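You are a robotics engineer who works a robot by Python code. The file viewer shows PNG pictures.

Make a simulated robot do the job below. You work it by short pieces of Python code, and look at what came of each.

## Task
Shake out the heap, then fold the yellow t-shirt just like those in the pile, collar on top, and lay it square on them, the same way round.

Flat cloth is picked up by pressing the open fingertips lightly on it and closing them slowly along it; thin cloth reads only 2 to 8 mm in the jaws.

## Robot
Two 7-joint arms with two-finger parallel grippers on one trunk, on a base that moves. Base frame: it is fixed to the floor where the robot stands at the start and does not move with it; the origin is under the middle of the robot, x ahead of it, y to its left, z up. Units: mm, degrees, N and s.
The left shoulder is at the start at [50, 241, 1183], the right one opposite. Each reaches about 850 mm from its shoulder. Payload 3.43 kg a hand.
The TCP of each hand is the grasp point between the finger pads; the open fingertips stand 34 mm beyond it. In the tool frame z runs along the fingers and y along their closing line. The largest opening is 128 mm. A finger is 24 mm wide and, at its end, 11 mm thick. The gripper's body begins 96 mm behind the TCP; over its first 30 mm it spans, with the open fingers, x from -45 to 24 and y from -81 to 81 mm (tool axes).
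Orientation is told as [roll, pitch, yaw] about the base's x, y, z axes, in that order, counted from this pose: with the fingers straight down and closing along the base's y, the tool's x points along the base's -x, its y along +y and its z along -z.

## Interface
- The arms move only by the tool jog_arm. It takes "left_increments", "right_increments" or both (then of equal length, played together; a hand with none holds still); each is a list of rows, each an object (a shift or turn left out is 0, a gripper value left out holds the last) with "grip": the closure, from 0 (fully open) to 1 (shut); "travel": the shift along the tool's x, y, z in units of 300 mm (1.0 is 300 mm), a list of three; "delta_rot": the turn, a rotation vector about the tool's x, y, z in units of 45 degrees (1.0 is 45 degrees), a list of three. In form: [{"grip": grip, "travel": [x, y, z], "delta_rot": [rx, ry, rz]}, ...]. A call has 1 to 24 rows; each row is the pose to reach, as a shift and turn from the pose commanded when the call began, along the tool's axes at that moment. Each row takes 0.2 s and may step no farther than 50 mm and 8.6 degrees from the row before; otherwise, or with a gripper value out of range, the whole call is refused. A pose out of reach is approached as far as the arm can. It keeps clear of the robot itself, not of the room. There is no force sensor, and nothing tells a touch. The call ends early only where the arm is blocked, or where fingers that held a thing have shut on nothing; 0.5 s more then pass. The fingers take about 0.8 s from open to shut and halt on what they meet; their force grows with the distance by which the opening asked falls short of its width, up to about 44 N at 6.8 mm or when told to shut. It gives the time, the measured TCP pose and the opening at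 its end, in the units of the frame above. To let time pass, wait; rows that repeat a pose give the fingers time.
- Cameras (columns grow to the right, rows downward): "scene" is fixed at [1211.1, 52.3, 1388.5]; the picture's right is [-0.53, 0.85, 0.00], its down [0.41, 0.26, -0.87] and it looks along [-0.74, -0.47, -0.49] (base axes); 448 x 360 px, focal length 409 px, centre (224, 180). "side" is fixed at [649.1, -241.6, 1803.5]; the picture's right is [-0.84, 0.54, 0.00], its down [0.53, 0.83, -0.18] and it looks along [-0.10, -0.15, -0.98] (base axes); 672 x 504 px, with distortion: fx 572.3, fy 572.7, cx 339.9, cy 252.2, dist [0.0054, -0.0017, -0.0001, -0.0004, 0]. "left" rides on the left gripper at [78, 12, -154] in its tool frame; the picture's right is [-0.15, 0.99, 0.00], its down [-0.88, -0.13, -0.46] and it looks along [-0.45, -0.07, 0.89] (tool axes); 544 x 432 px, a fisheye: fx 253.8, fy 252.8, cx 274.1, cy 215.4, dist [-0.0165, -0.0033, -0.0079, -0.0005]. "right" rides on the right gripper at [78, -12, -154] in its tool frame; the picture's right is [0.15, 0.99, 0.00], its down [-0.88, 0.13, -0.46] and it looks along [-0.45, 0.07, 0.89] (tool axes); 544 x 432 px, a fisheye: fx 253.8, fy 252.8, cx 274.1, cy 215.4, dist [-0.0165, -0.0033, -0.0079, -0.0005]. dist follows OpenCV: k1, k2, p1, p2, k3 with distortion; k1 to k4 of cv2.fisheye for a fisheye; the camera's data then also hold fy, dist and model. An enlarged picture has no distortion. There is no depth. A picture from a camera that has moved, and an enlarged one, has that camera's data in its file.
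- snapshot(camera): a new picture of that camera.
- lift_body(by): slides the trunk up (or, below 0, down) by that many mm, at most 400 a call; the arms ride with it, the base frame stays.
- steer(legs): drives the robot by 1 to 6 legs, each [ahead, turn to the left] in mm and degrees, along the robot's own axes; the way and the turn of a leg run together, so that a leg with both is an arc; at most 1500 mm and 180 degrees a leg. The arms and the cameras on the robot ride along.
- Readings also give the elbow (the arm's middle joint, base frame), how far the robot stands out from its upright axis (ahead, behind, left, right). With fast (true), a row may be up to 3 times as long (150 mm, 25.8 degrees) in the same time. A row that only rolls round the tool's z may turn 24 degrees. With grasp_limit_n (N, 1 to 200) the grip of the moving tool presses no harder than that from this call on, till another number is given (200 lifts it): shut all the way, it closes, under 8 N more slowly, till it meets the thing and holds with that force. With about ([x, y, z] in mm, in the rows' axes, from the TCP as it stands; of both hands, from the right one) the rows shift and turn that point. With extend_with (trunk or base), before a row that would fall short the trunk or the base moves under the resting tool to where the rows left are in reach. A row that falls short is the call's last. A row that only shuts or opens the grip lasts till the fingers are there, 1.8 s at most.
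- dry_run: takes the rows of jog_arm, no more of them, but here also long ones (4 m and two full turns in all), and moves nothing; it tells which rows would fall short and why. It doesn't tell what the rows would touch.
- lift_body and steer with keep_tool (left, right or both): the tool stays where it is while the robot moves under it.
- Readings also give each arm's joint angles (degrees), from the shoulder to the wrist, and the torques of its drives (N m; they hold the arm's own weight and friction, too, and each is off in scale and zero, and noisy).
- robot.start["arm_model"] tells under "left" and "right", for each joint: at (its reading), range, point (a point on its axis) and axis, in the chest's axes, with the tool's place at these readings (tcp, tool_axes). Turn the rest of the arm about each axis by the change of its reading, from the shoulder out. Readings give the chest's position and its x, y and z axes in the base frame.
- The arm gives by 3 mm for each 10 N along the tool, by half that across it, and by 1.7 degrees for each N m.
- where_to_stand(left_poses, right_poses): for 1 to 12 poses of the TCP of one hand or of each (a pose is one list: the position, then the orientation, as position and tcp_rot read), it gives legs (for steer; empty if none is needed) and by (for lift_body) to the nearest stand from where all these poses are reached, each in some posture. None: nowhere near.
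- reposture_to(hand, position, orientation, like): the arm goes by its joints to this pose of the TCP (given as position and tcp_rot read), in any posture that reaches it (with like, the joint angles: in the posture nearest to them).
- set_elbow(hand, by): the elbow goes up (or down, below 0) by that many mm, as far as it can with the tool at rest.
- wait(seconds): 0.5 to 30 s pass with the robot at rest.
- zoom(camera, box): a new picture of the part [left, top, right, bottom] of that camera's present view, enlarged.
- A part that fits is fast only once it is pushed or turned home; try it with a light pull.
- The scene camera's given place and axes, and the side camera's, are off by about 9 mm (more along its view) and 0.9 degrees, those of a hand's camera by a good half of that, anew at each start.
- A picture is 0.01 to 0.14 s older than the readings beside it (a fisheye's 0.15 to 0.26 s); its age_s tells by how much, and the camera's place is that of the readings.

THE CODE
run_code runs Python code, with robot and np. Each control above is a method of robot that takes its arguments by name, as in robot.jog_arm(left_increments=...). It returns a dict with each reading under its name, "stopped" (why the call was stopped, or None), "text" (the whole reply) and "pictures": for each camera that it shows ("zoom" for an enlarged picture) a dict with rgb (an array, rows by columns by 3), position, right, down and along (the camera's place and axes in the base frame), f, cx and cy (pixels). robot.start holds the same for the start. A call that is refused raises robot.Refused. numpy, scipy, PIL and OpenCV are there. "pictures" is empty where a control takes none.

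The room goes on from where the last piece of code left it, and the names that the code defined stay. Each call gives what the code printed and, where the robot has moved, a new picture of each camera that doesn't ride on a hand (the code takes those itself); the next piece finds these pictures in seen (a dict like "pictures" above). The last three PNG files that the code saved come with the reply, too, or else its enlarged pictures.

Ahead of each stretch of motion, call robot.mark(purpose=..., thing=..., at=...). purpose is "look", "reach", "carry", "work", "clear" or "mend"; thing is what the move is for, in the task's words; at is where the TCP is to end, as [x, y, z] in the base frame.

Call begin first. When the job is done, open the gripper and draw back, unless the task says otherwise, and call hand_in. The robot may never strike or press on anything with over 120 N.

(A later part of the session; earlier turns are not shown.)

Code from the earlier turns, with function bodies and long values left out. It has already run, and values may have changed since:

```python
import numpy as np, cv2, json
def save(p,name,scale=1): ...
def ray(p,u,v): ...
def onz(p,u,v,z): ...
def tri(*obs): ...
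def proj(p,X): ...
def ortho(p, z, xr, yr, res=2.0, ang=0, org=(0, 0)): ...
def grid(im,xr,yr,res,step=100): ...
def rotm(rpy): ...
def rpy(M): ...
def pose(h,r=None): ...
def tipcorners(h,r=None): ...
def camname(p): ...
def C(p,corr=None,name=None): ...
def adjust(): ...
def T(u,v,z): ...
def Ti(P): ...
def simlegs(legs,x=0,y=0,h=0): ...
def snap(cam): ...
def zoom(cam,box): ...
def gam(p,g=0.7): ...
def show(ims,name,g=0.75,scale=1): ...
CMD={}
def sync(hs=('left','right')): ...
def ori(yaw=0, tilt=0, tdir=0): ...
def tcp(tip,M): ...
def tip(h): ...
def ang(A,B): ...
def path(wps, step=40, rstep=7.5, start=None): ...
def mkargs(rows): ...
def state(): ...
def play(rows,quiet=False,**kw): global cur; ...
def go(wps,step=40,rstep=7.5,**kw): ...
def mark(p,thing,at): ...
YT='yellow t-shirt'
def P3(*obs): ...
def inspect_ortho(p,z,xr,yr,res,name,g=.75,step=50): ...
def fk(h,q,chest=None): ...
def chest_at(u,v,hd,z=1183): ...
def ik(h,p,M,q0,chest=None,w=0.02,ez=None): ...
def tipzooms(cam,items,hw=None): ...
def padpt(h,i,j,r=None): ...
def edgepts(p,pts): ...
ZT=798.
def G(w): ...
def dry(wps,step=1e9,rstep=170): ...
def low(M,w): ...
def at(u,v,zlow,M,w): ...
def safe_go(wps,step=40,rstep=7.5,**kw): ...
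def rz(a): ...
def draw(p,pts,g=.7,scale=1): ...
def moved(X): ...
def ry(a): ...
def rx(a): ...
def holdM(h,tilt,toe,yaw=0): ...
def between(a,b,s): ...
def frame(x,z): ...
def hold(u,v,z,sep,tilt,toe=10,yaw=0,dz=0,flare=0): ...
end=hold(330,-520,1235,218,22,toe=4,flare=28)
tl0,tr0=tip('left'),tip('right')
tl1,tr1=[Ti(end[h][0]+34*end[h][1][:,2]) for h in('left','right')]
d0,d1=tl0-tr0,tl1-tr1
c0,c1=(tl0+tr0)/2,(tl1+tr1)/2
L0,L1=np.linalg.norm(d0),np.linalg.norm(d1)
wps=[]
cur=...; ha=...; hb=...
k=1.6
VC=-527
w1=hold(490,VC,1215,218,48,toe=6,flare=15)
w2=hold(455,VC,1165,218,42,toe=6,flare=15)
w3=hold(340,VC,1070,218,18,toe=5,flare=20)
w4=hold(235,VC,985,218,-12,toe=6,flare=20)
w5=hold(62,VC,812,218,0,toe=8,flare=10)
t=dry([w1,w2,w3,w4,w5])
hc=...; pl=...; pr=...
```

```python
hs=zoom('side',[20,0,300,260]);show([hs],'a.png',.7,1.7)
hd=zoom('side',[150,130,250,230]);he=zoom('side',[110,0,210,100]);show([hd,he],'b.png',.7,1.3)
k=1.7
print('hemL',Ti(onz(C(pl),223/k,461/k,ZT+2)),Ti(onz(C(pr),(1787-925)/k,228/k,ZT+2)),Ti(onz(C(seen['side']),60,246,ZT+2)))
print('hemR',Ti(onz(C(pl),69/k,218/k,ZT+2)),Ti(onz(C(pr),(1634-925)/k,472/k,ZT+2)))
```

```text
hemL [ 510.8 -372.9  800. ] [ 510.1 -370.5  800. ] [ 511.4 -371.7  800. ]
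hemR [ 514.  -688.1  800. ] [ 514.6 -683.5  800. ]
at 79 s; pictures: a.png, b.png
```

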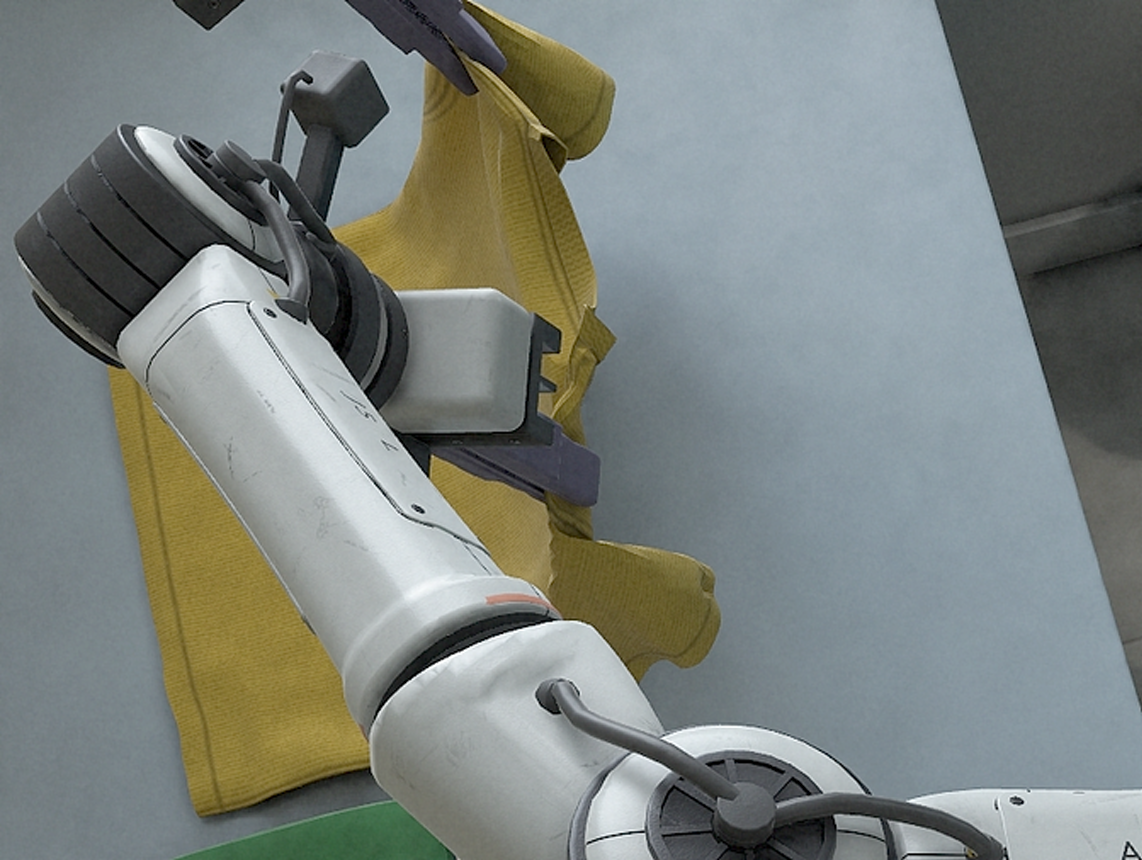

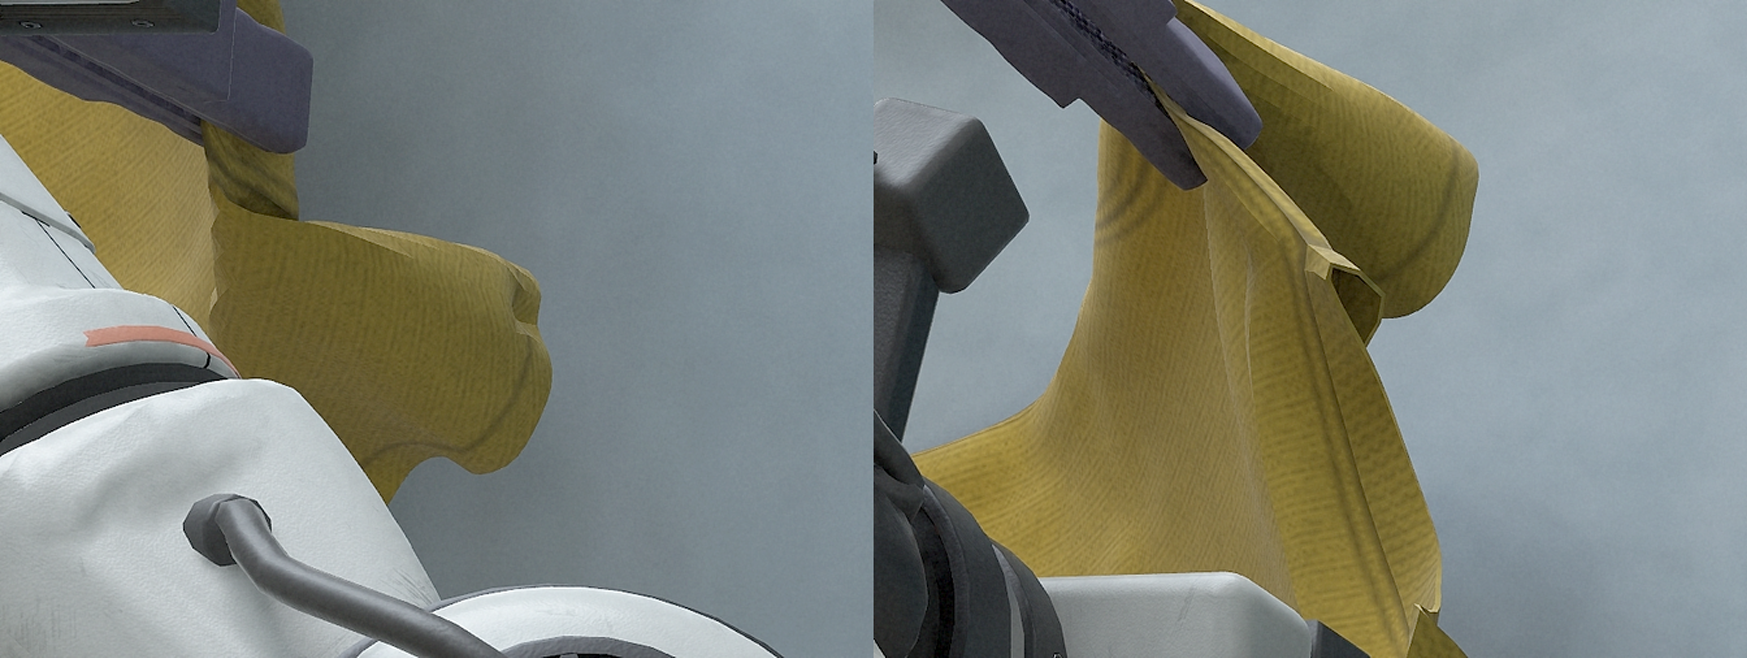

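```python
k=1.3
print('L top',*P3((hd,535/k,295/k),(hc,220,197)))
print('L bot',*P3((hd,490/k,472/k),(hc,181,255.5)))
print('L pit',*P3((hd,430/k,462/k),(hc,152,244)))
print('R top',*P3((he,(1478-874)/k,170/k),(hc,170,87.5)))
print('R bot',*P3((he,(1400-874)/k,316/k),(pr,(1372-925)/1.7,288/1.7)))
print('R neck',*P3((he,(1325-874)/k,250/k),(pr,(1398-925)/1.7,168/1.7)))
```

```text
L top [ 196.  -390.   890.7] [3.1 3.1]
L bot [ 241.9 -377.4  831.5] [13.6 13.6]
L pit [ 261.3 -381.7  852.6] [22.5 22.5]
R top [ 163.1 -617.9  950.7] [18.5 18.5]
R bot [ 208.9 -637.5  898.6] [7.5 7.5]
R neck [ 207.  -568.9 1027.3] [0.3 0.3]
at 79 s; pictures: none, as the robot has not moved
```

```python
w1=hold(160,VC,935,218,10,toe=6,flare=12)
w2=hold(135,VC,895,210,15,toe=9,flare=8)
w3=hold(125,VC,865,170,15,toe=14,flare=5)
w4=hold(115,VC,835,130,15,toe=17,flare=0)
t=dry([w1,w2,w3,w4,hold(62,VC,810,222,15,toe=10)])
if 'every row' in t:
    mark('work',YT,w4['right'][0])
    go([w1,w2],22,6)
    pl=snap('left');pr=snap('right');show([pl,pr],'a.png',.8,1.7)
    hc=zoom('scene',[0,110,200,270]);hs=zoom('side',[90,0,330,260]);show([hc,hs],'c.png',.7,1.6)
```

```text
every row is in reach
left tip(uvz) [ 135.1 -422.2  894.7] err [ 0.1 -0.3 -0.2] 0.2 w 2.5 q [130, -3, -128, 119, -88, 37, 26] elb [110, -168, 1371]
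right tip(uvz) [ 133.7 -631.   894.2] err [-1.2  0.9 -0.8] 0.3 w 2.5 q [115, 72, -125, 128, -92, 59, -55] elb [-152, -872, 1220]
t 85.3 chest [-216.8 -323.5 1182.6]
at 87 s; pictures: scene, side, a.png, c.png
```

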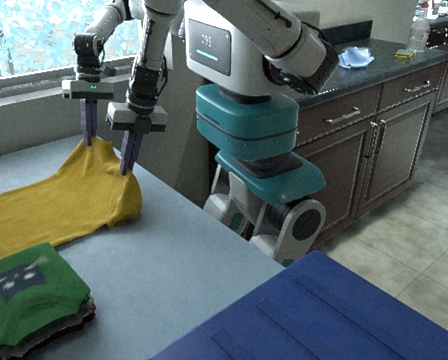

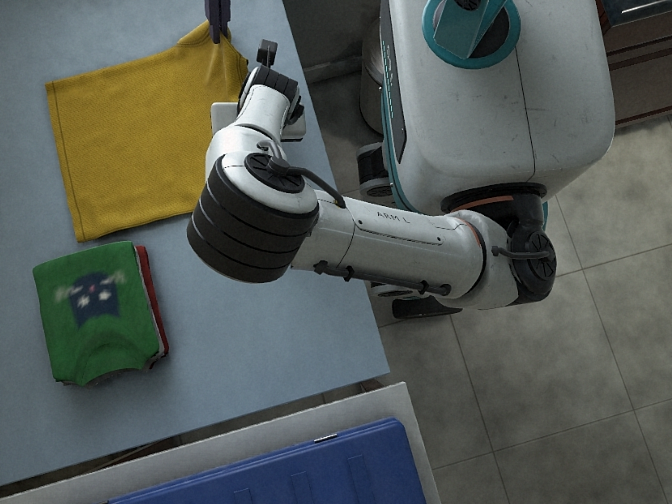

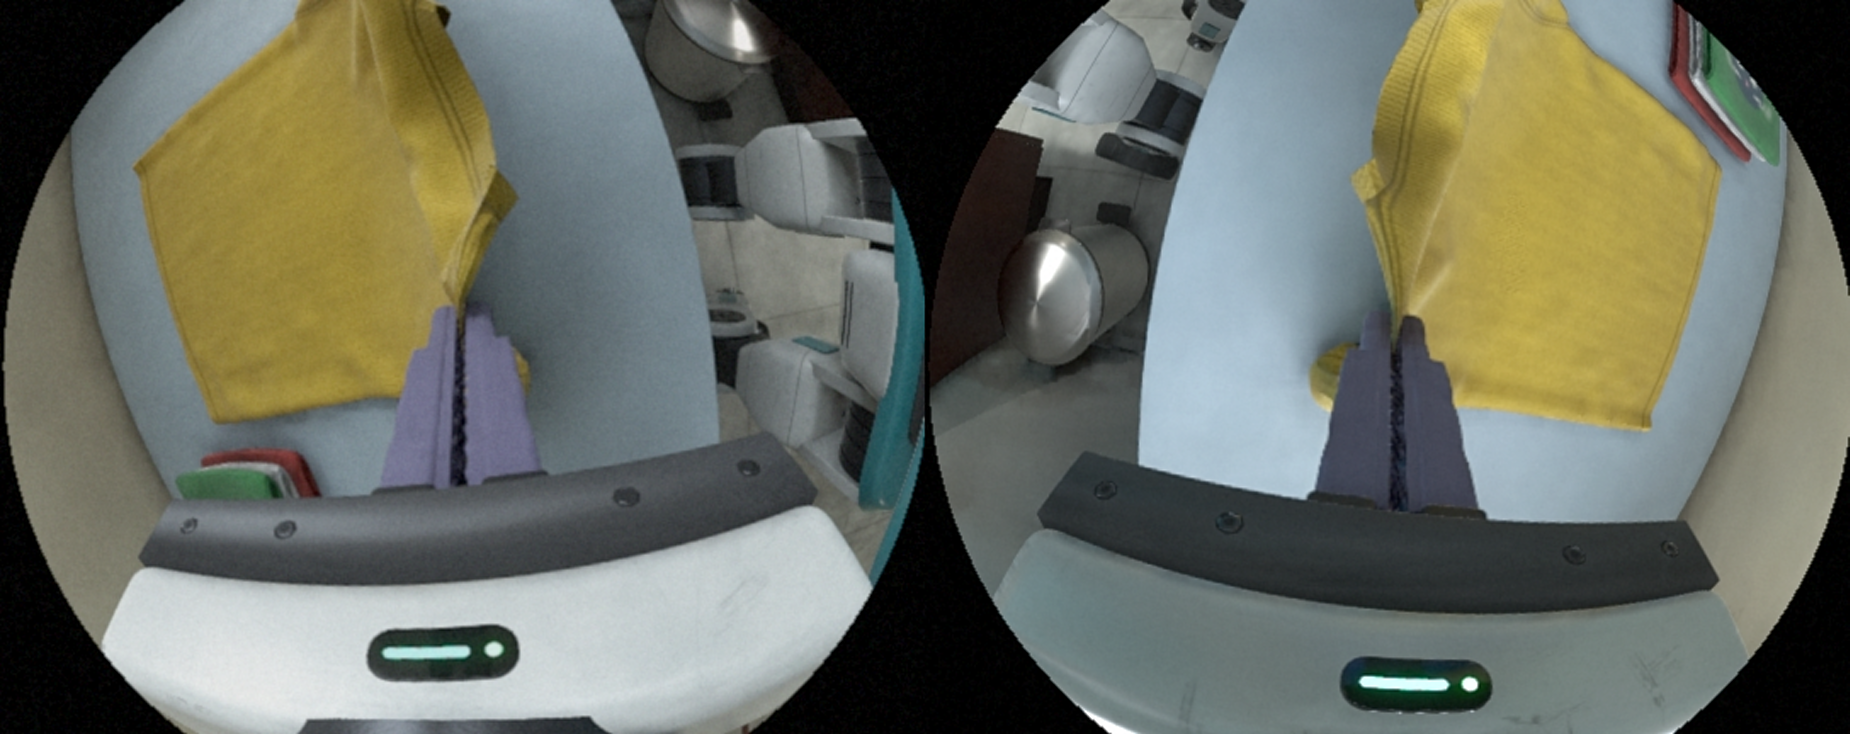

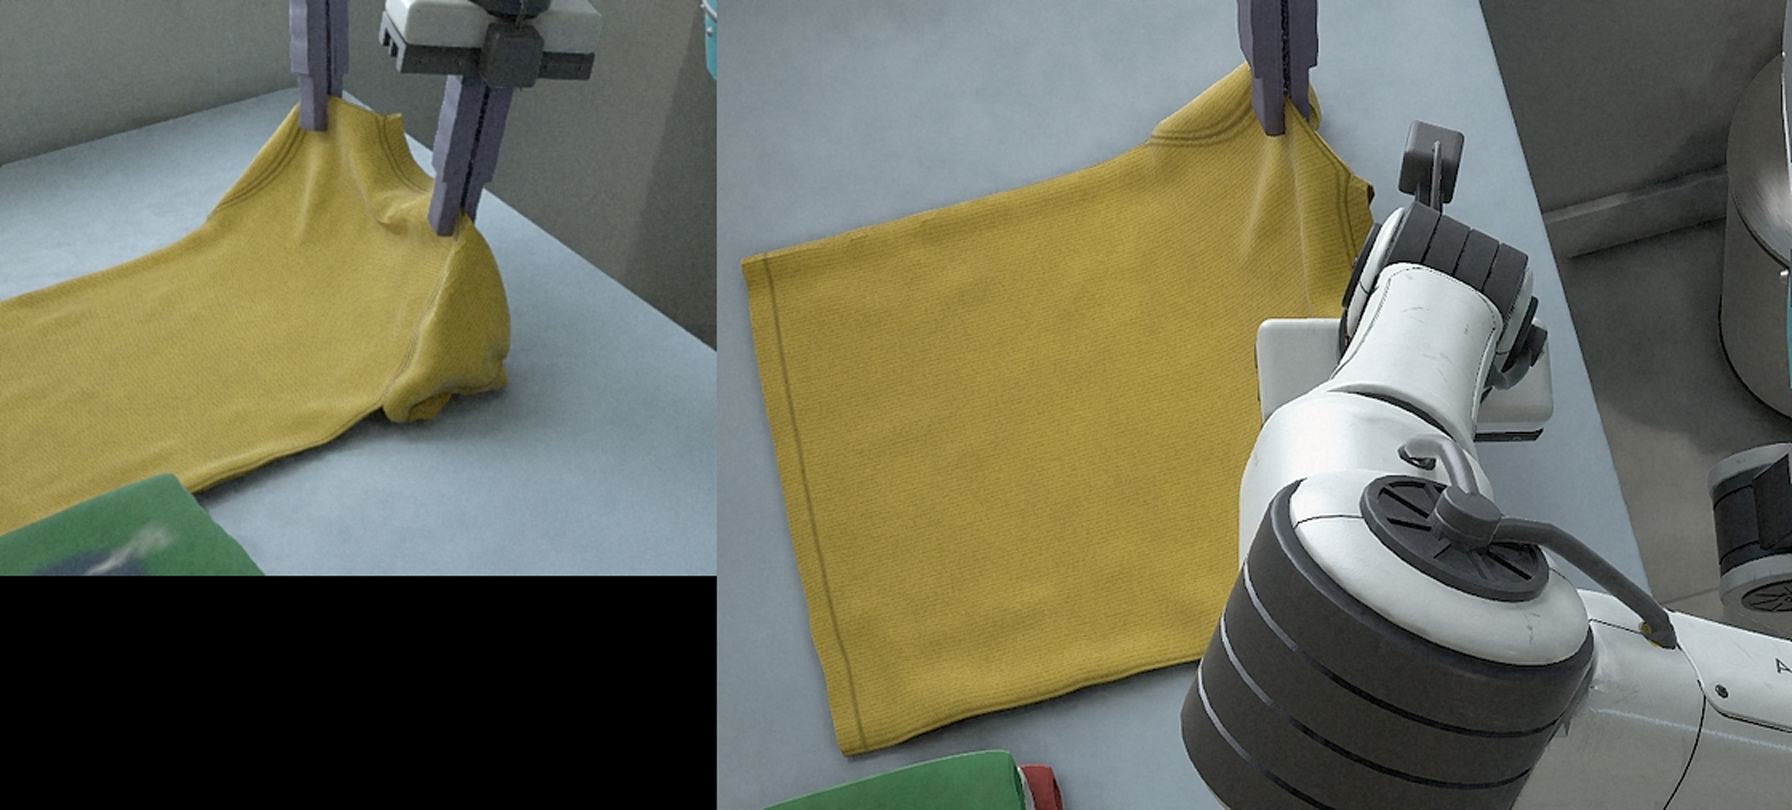

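```python
w3=hold(138,VC,885,150,12,toe=16,flare=0)
w4=hold(138,VC,862,100,12,toe=20,flare=0)
w5=hold(130,VC,830,80,12,toe=22,flare=0)
t=dry([w3,w4,w5])
if 'every row' in t:
    mark('work',YT,w5['right'][0])
    go([w3,w4,w5],18,6)
    pl=snap('left');pr=snap('right');show([pl,pr],'a.png',.8,1.7)
    hc=zoom('scene',[0,110,200,270]);hs=zoom('side',[90,0,330,260]);show([hc,hs],'c.png',.7,1.6)
```

```text
every row is in reach
left tip(uvz) [ 130.1 -486.9  830.2] err [-0.   0.   0.2] 0.2 w 2.5 q [113, -6, -130, 113, -117, 34, 53] elb [150, -188, 1290]
right tip(uvz) [ 129.2 -566.3  829.3] err [-0.8  0.8 -0.6] 0.1 w 2.5 q [100, 65, -124, 124, -94, 43, -46] elb [-114, -866, 1195]
t 88.5 chest [-216.7 -323.5 1182.2]
at 89 s; pictures: scene, side, a.png, c.png
```

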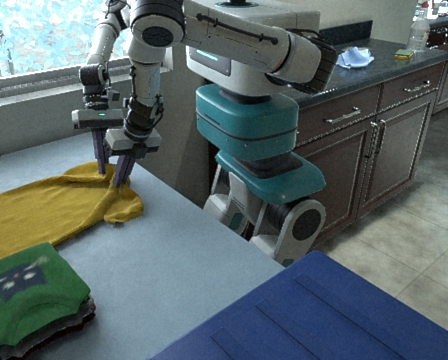

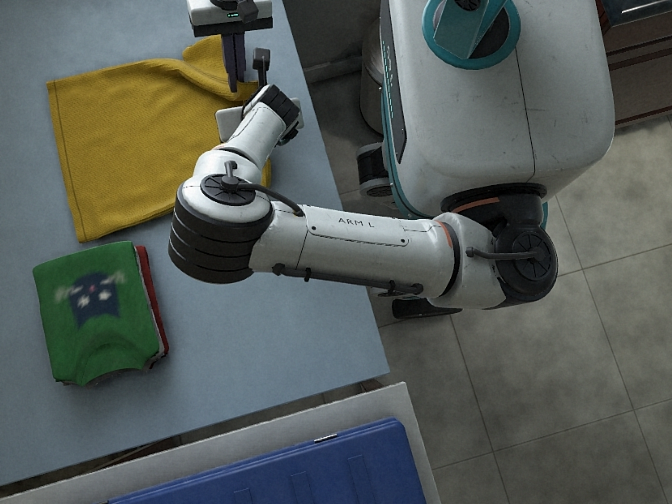

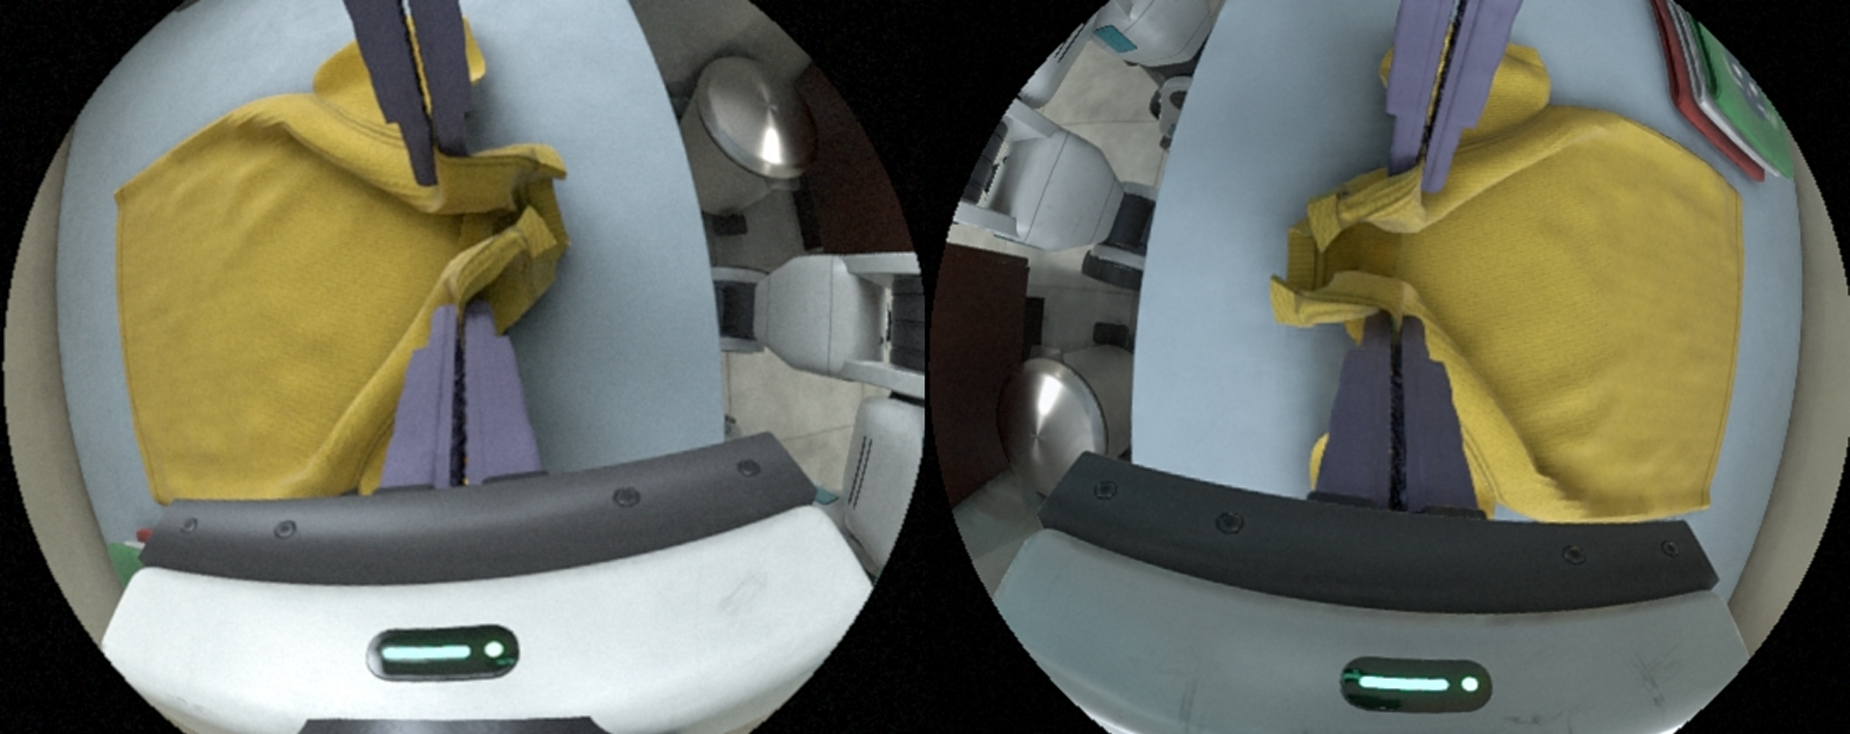

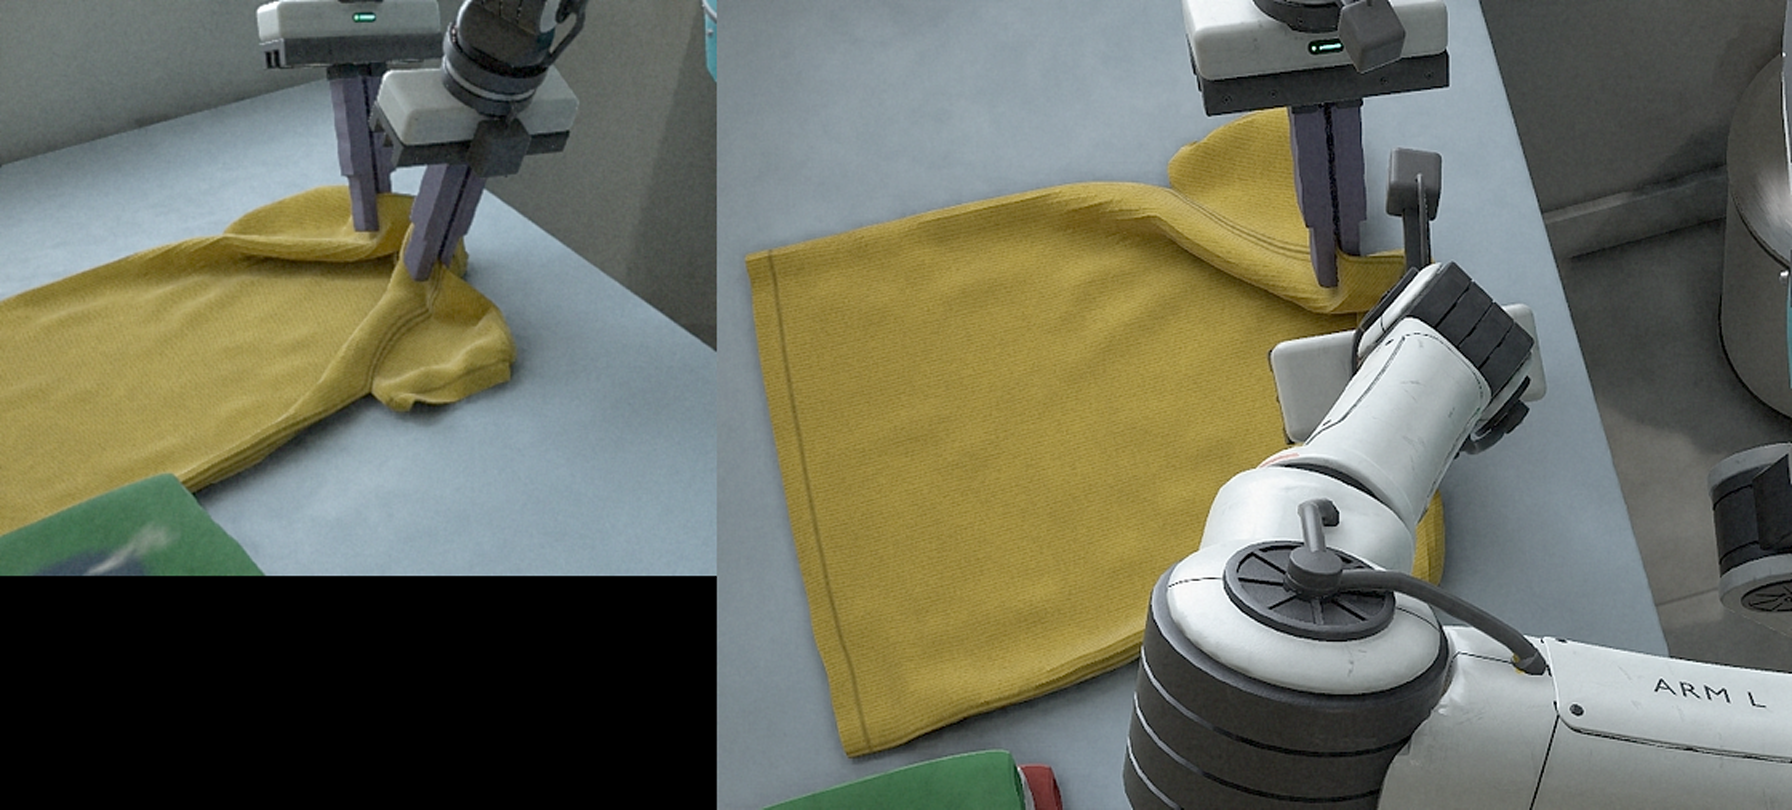

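```python
w6=hold(118,VC,816,100,14,toe=20)
w7=hold(85,VC,812,175,16,toe=13)
w8=hold(62,VC,811,224,16,toe=8)
t=dry([w6,w7,w8])
if 'every row' in t:
    mark('work',YT,w8['right'][0])
    go([w6,w7,w8],14,6)
    pl=snap('left');pr=snap('right');show([pl,pr],'a.png',.8,1.7)
    hc=zoom('scene',[0,110,200,270]);hs=zoom('side',[90,0,330,260]);show([hc,hs],'c.png',.7,1.6)
```

```text
every row is in reach
left tip(uvz) [  61.7 -415.4  811.4] err [-0.3 -0.3  0.3] 0.2 w 2.5 q [106, -9, -124, 123, -115, 60, 60] elb [152, -211, 1258]
right tip(uvz) [  61.5 -638.1  810.4] err [-0.3  0.7 -0.6] 0.4 w 2.5 q [89, 83, -119, 139, -121, 55, -37] elb [-206, -880, 1173]
t 90.8 chest [-216.8 -323.6 1183.8]
at 91 s; pictures: scene, side, a.png, c.png
```

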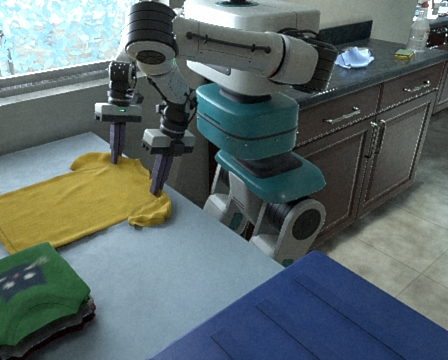

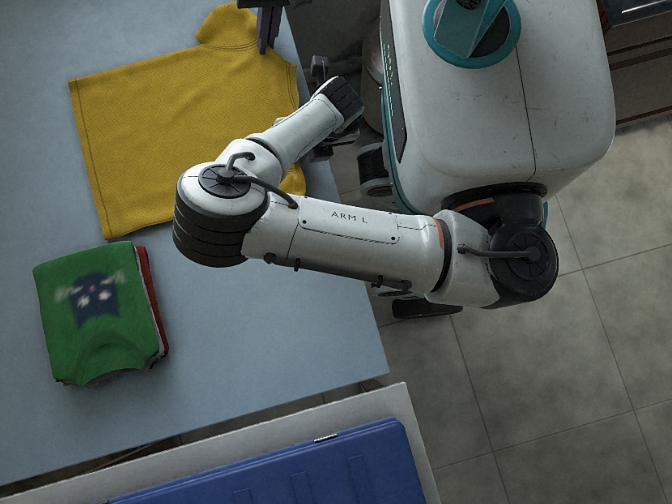

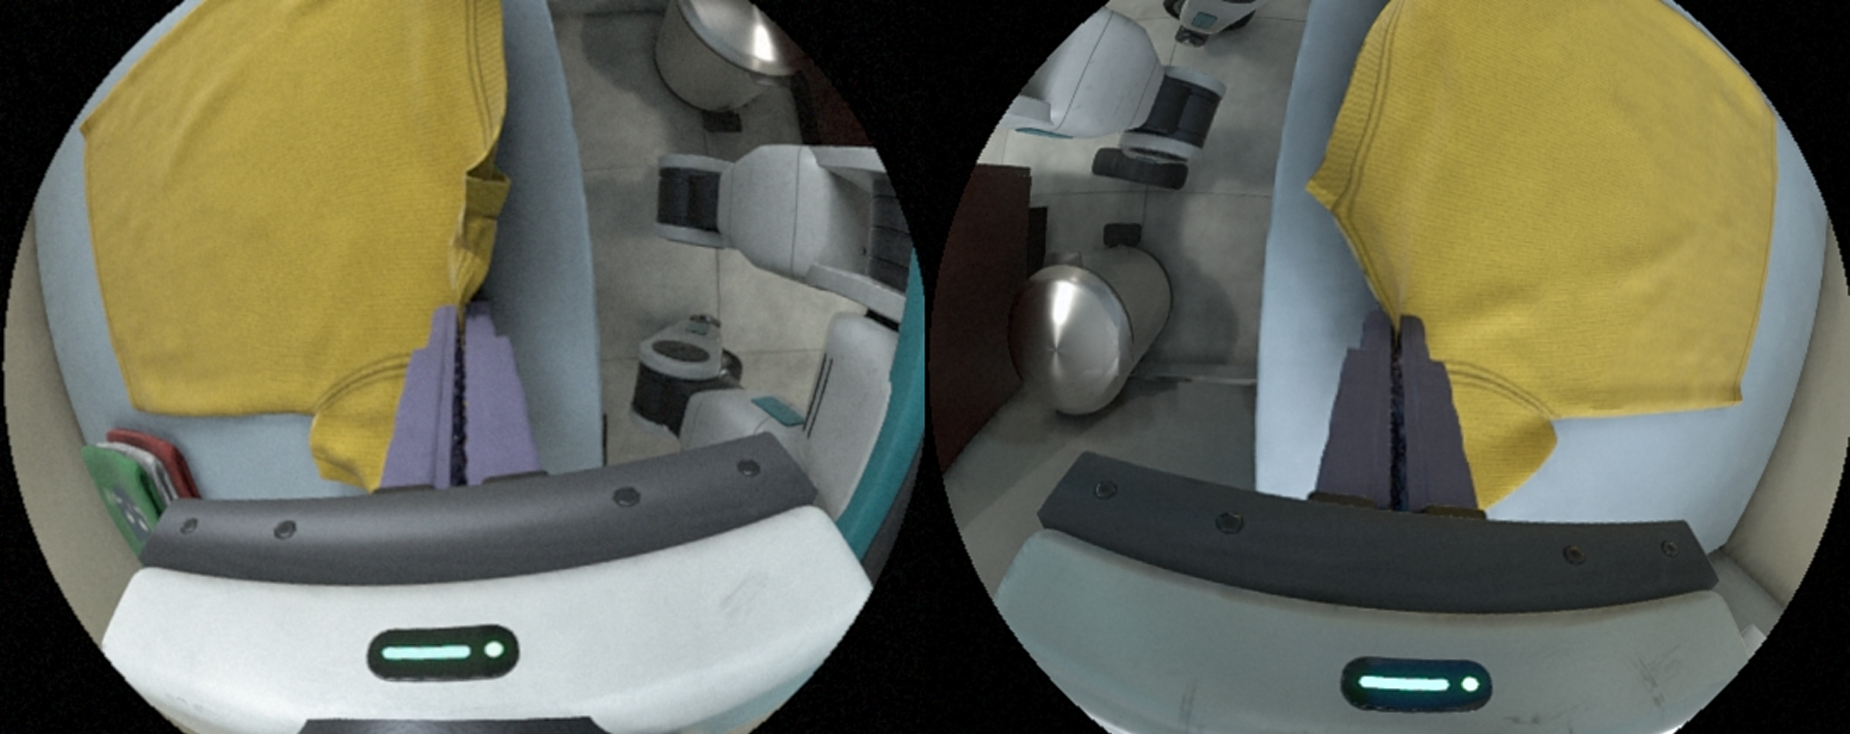

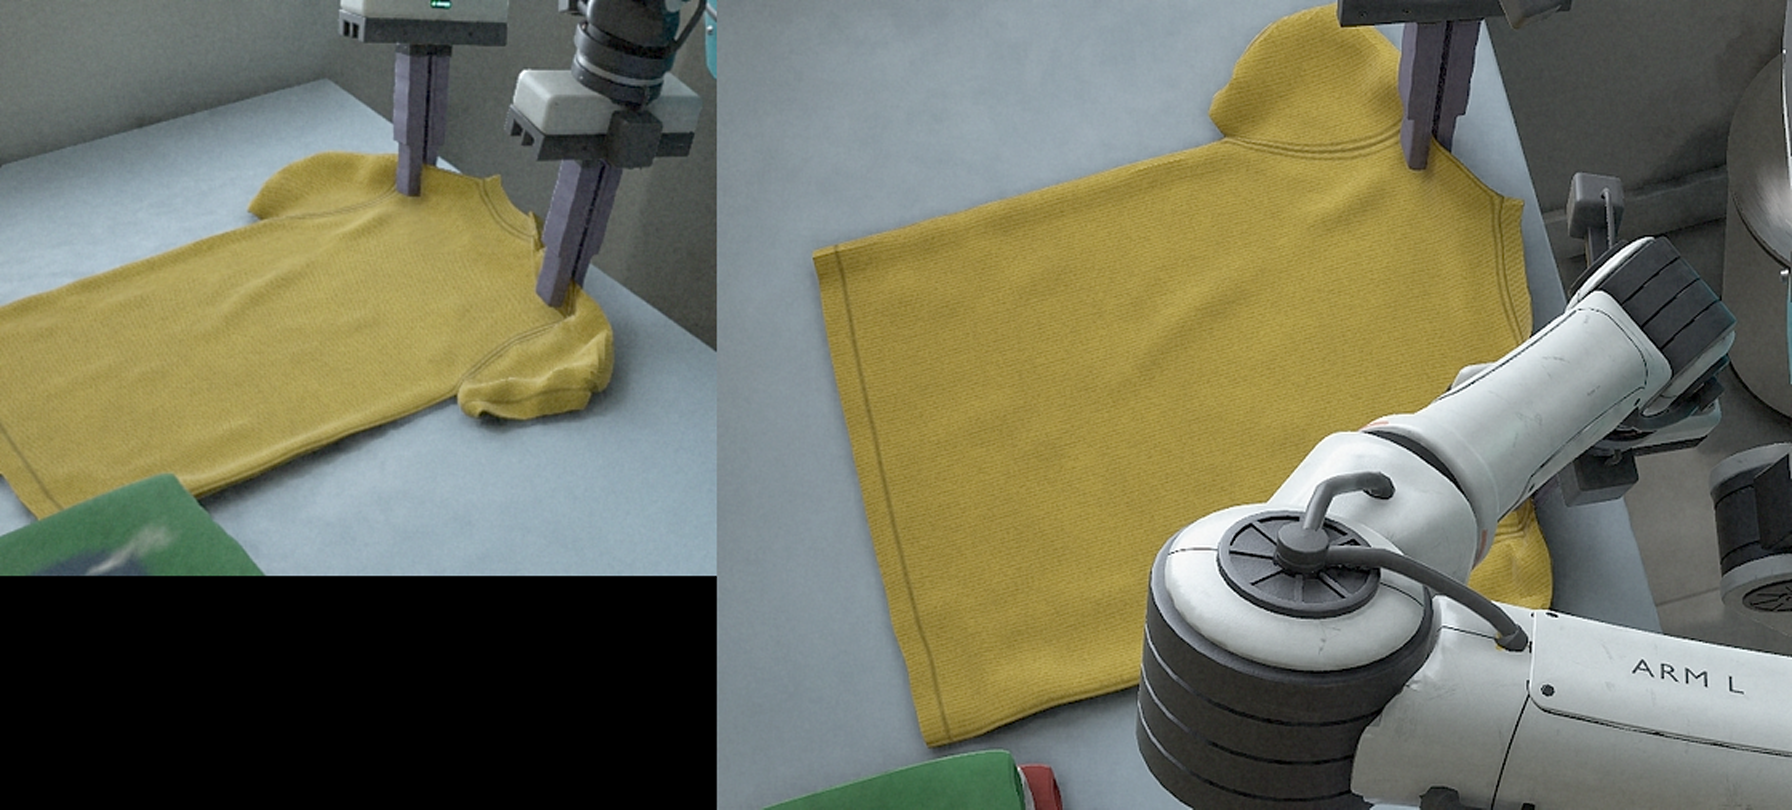

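```python
ZT=799.
k=1.6
def OZ(p,u,v,z=803): return Ti(onz(C(p),u,v,z))
print('L cuff top',OZ(hc,600/k,392/k,808),'bot',OZ(hc,475/k,417/k),'pit',OZ(hc,458/k,385/k))
for n,(a,b) in {'hemL':(928,746),'hemR':(813,252),'pitR':(1222,140),'cuffbotR':(1211,108),'cufftopR':(1325,5),'neckR':(1524,202),'sideL':(1135,686)}.items(): print(n,OZ(hs,(a-717)/k,b/k))
def W(h,u,v,z,M,g=None): return {h:(tcp(T(u,v,z),M),M,g)}
ML=ori(180,35,0);MR=ori(0,5,60)
seq=[{**W('left',62,-415,860,CMD['left'][1]),**W('right',62,-638,860,CMD['right'][1])},
{**W('left',300,-380,930,ori(135,25,0)),**W('right',80,-560,920,ori(-50,5,60))},
{**W('left',428,-383,900,ML),**W('right',105,-320,900,MR)},
{**W('left',428,-383,808,ML),**W('right',105,-320,802,MR)},
{**W('left',428,-443,860,ML),**W('right',105,-443,910,MR)},
{**W('left',428,-503,820,ML),**W('right',105,-567,820,MR)}]
for h in('left','right'):
    q=np.array(cur[h+'_joint angles'])
    for w in seq:
        q,e,el=ik(h,*w[h][:2],q);print(h,q,round(e,1),el)
t=dry(seq)
```

```text
L cuff top [  99.1 -298.4  808. ] bot [ 175.1 -334.   803. ] pit [ 165.8 -374.4  803. ]
hemL [ 429.4 -360.1  803. ]
hemR [ 437.8 -682.3  803. ]
pitR [ 180.1 -687.1  803. ]
cuffbotR [ 181.8 -710.   803. ]
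cufftopR [  97.3 -759.5  803. ]
neckR [  11.1 -596.3  803. ]
sideL [ 306.1 -362.7  803. ]
left [ 108.6   -4.  -114.7  126.1 -107.8   65.5   53.4] 0.0 [ 157.1 -184.4 1274. ]
left [ 109.2   12.2 -113.2   99.9 -100.1   71.3   54.8] 0.0 [ 170.   -97.8 1277.2]
left [  97.    10.  -112.    78.9 -115.9   66.4   89.4] 0.0 [ 182.4 -111.8 1214.2]
left [  86.1    7.4 -114.5   72.2 -125.1   61.    92.9] 0.0 [ 181.4 -125.6 1154.7]
left [  88.4   -1.3 -108.7   63.5 -119.8   66.6   87.1] 0.0 [ 174.  -172.9 1168.6]
left [  79.3  -16.4 -106.4   38.7 -122.1   62.9   79.7] 0.0 [ 137.3 -247.9 1124.2]
right [  91.9   86.1 -109.6  142.  -110.5   62.5  -41.7] 2.3 [-222.2 -880.1 1178.3]
right [ 101.1   56.7 -101.   133.6  -87.3   79.6  -63.6] 0.0 [ -70.2 -845.9 1216. ]
right [ 96.2   6.5 -98.  110.7 -89.6  76.9 -85.7] 0.0 [  92.8 -637.6 1214.6]
right [  85.6    4.8 -107.3  106.8 -102.5   70.4  -84.9] 0.0 [  94.7 -629.3 1154.3]
right [ 98.   30.7 -99.  124.3 -89.   77.5 -96.6] 0.0 [  37.3 -756.1 1219.3]
right [  88.5   53.2 -108.3  125.  -102.6   69.7 -116.1] 0.0 [ -51.5 -837.5 1172.3]
every row is in reach
at 91 s; pictures: scene, side
```

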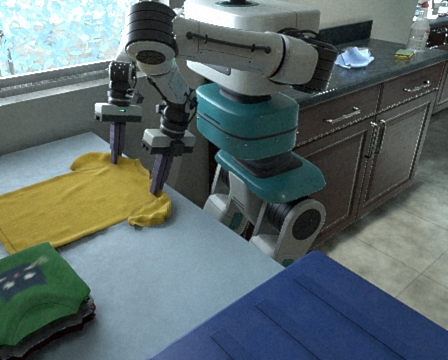

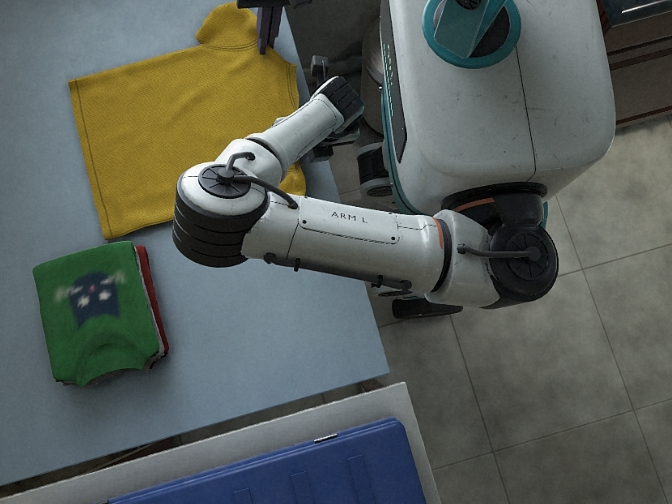

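```python
hs1=zoom('side',[80,200,190,280]);hc1=zoom('scene',[115,180,185,240])
a=inspect_ortho(hs1,803,(300,470),(-420,-290),.25,None,step=10)
b=inspect_ortho(hs1,848,(300,470),(-420,-290),.25,None,step=10)
show([a,b],'a.png',scale=1.3);show([hc1],'b.png',.7,2)
```

```text
at 91 s; pictures: a.png, b.png
```

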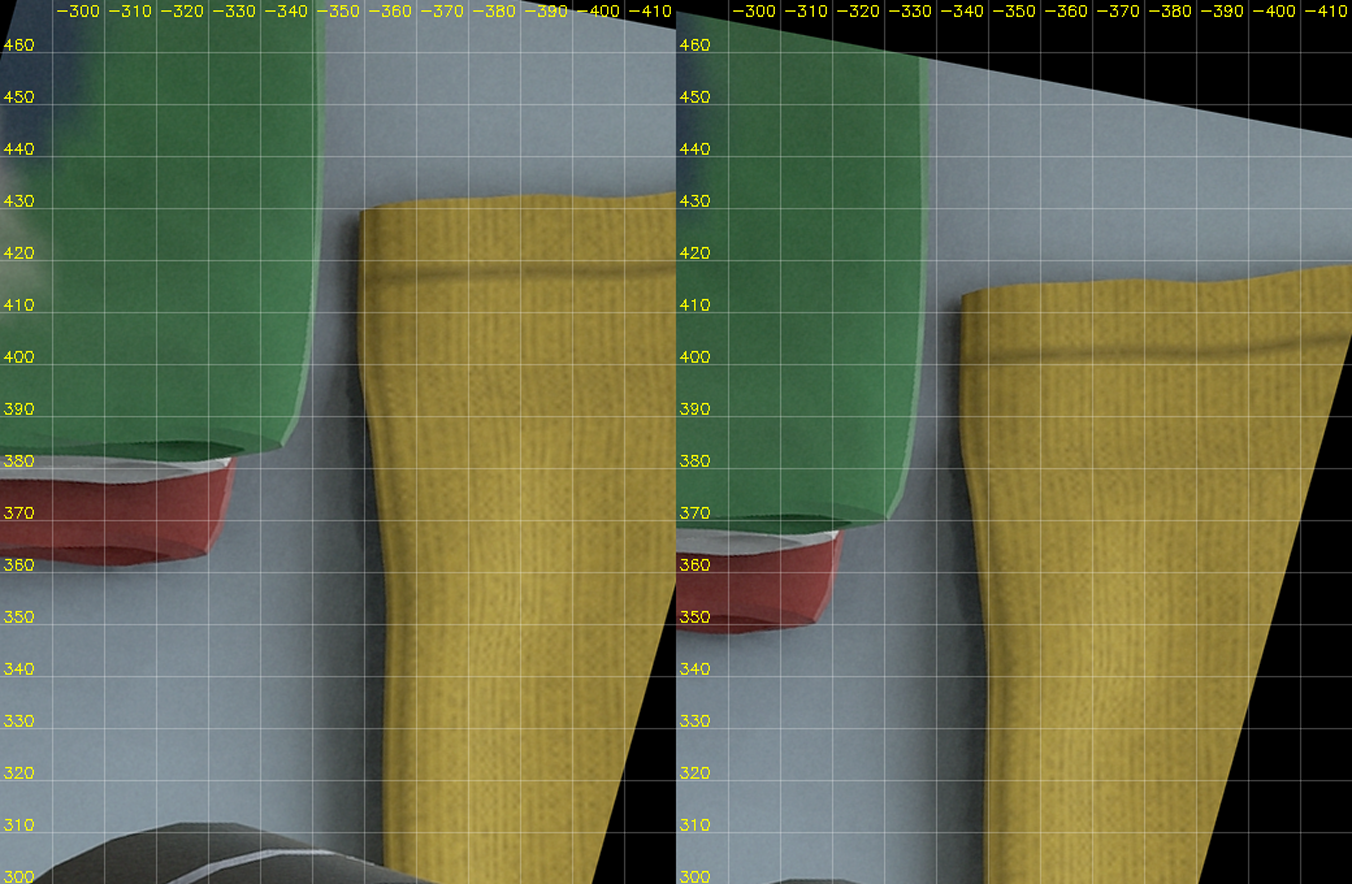

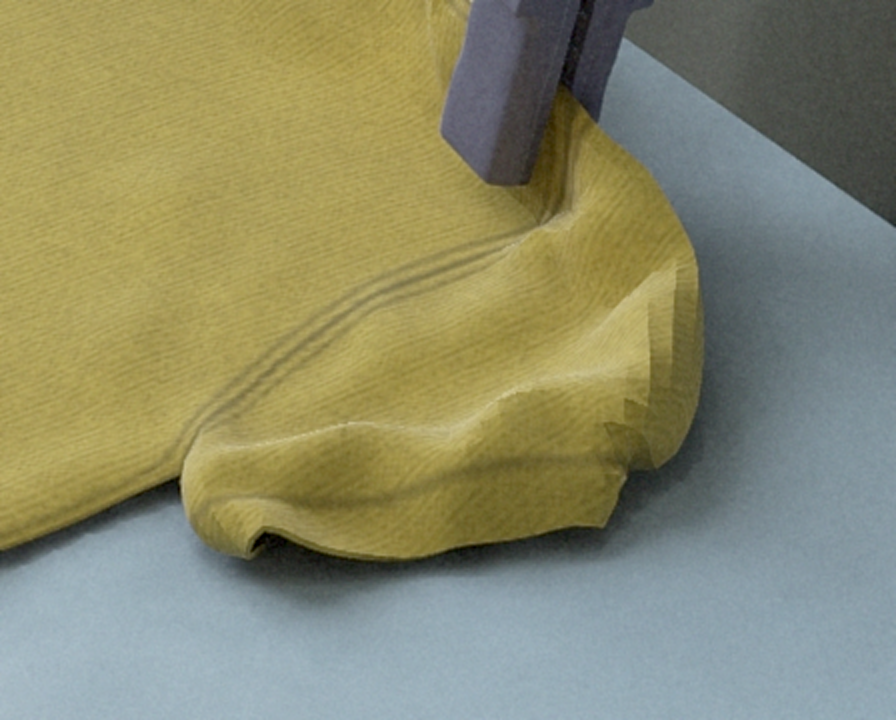

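```python
a0=hold(60,VC,812,224,16,toe=8);a1=hold(54,VC,850,224,12,toe=8)
for h in a0: a0[h]=a0[h]+(G(26),);a1[h]=a1[h]+(G(30),)
ML=ori(180,35,0);MR=ori(0,3,0)
b1={**W('left',280,-380,935,ori(135,25,0)),**W('right',75,-570,915,ori(-55,5,30))}
b2={**W('left',375,-372,895,ML,G(32)),**W('right',112,-318,900,MR,G(46))}
t=dry([a0,a1,b1,b2])
if 'every row' in t:
    mark('clear',YT,a1['left'][0])
    go([dict(a0,n=2),dict(a1,step=20)],quiet=True)
    mark('reach',YT,b2['left'][0])
    go([b1,b2],35,7.5)
    pl=snap('left');pr=snap('right');show([pl,pr],'a.png',.8,1.7)
    hc=zoom('scene',[0,110,200,270]);hs=zoom('side',[50,0,330,260]);show([hc,hs],'c.png',.7,1.6)
```

```text
every row is in reach
left tip(uvz) [ 374.6 -372.   894.6] err [-0.3 -0.  -0.3] 0.4 w 32.5 q [107, 9, -124, 93, -112, 62, 104] elb [173, -114, 1262]
right tip(uvz) [ 111.2 -317.3  899.5] err [-0.7  0.9 -0.5] 0.4 w 44.5 q [100, 1, -101, 106, -86, 78, -86] elb [95, -610, 1232]
t 96.0 chest [-216.8 -323.5 1182.7]
at 96 s; pictures: scene, side, a.png, c.png
```

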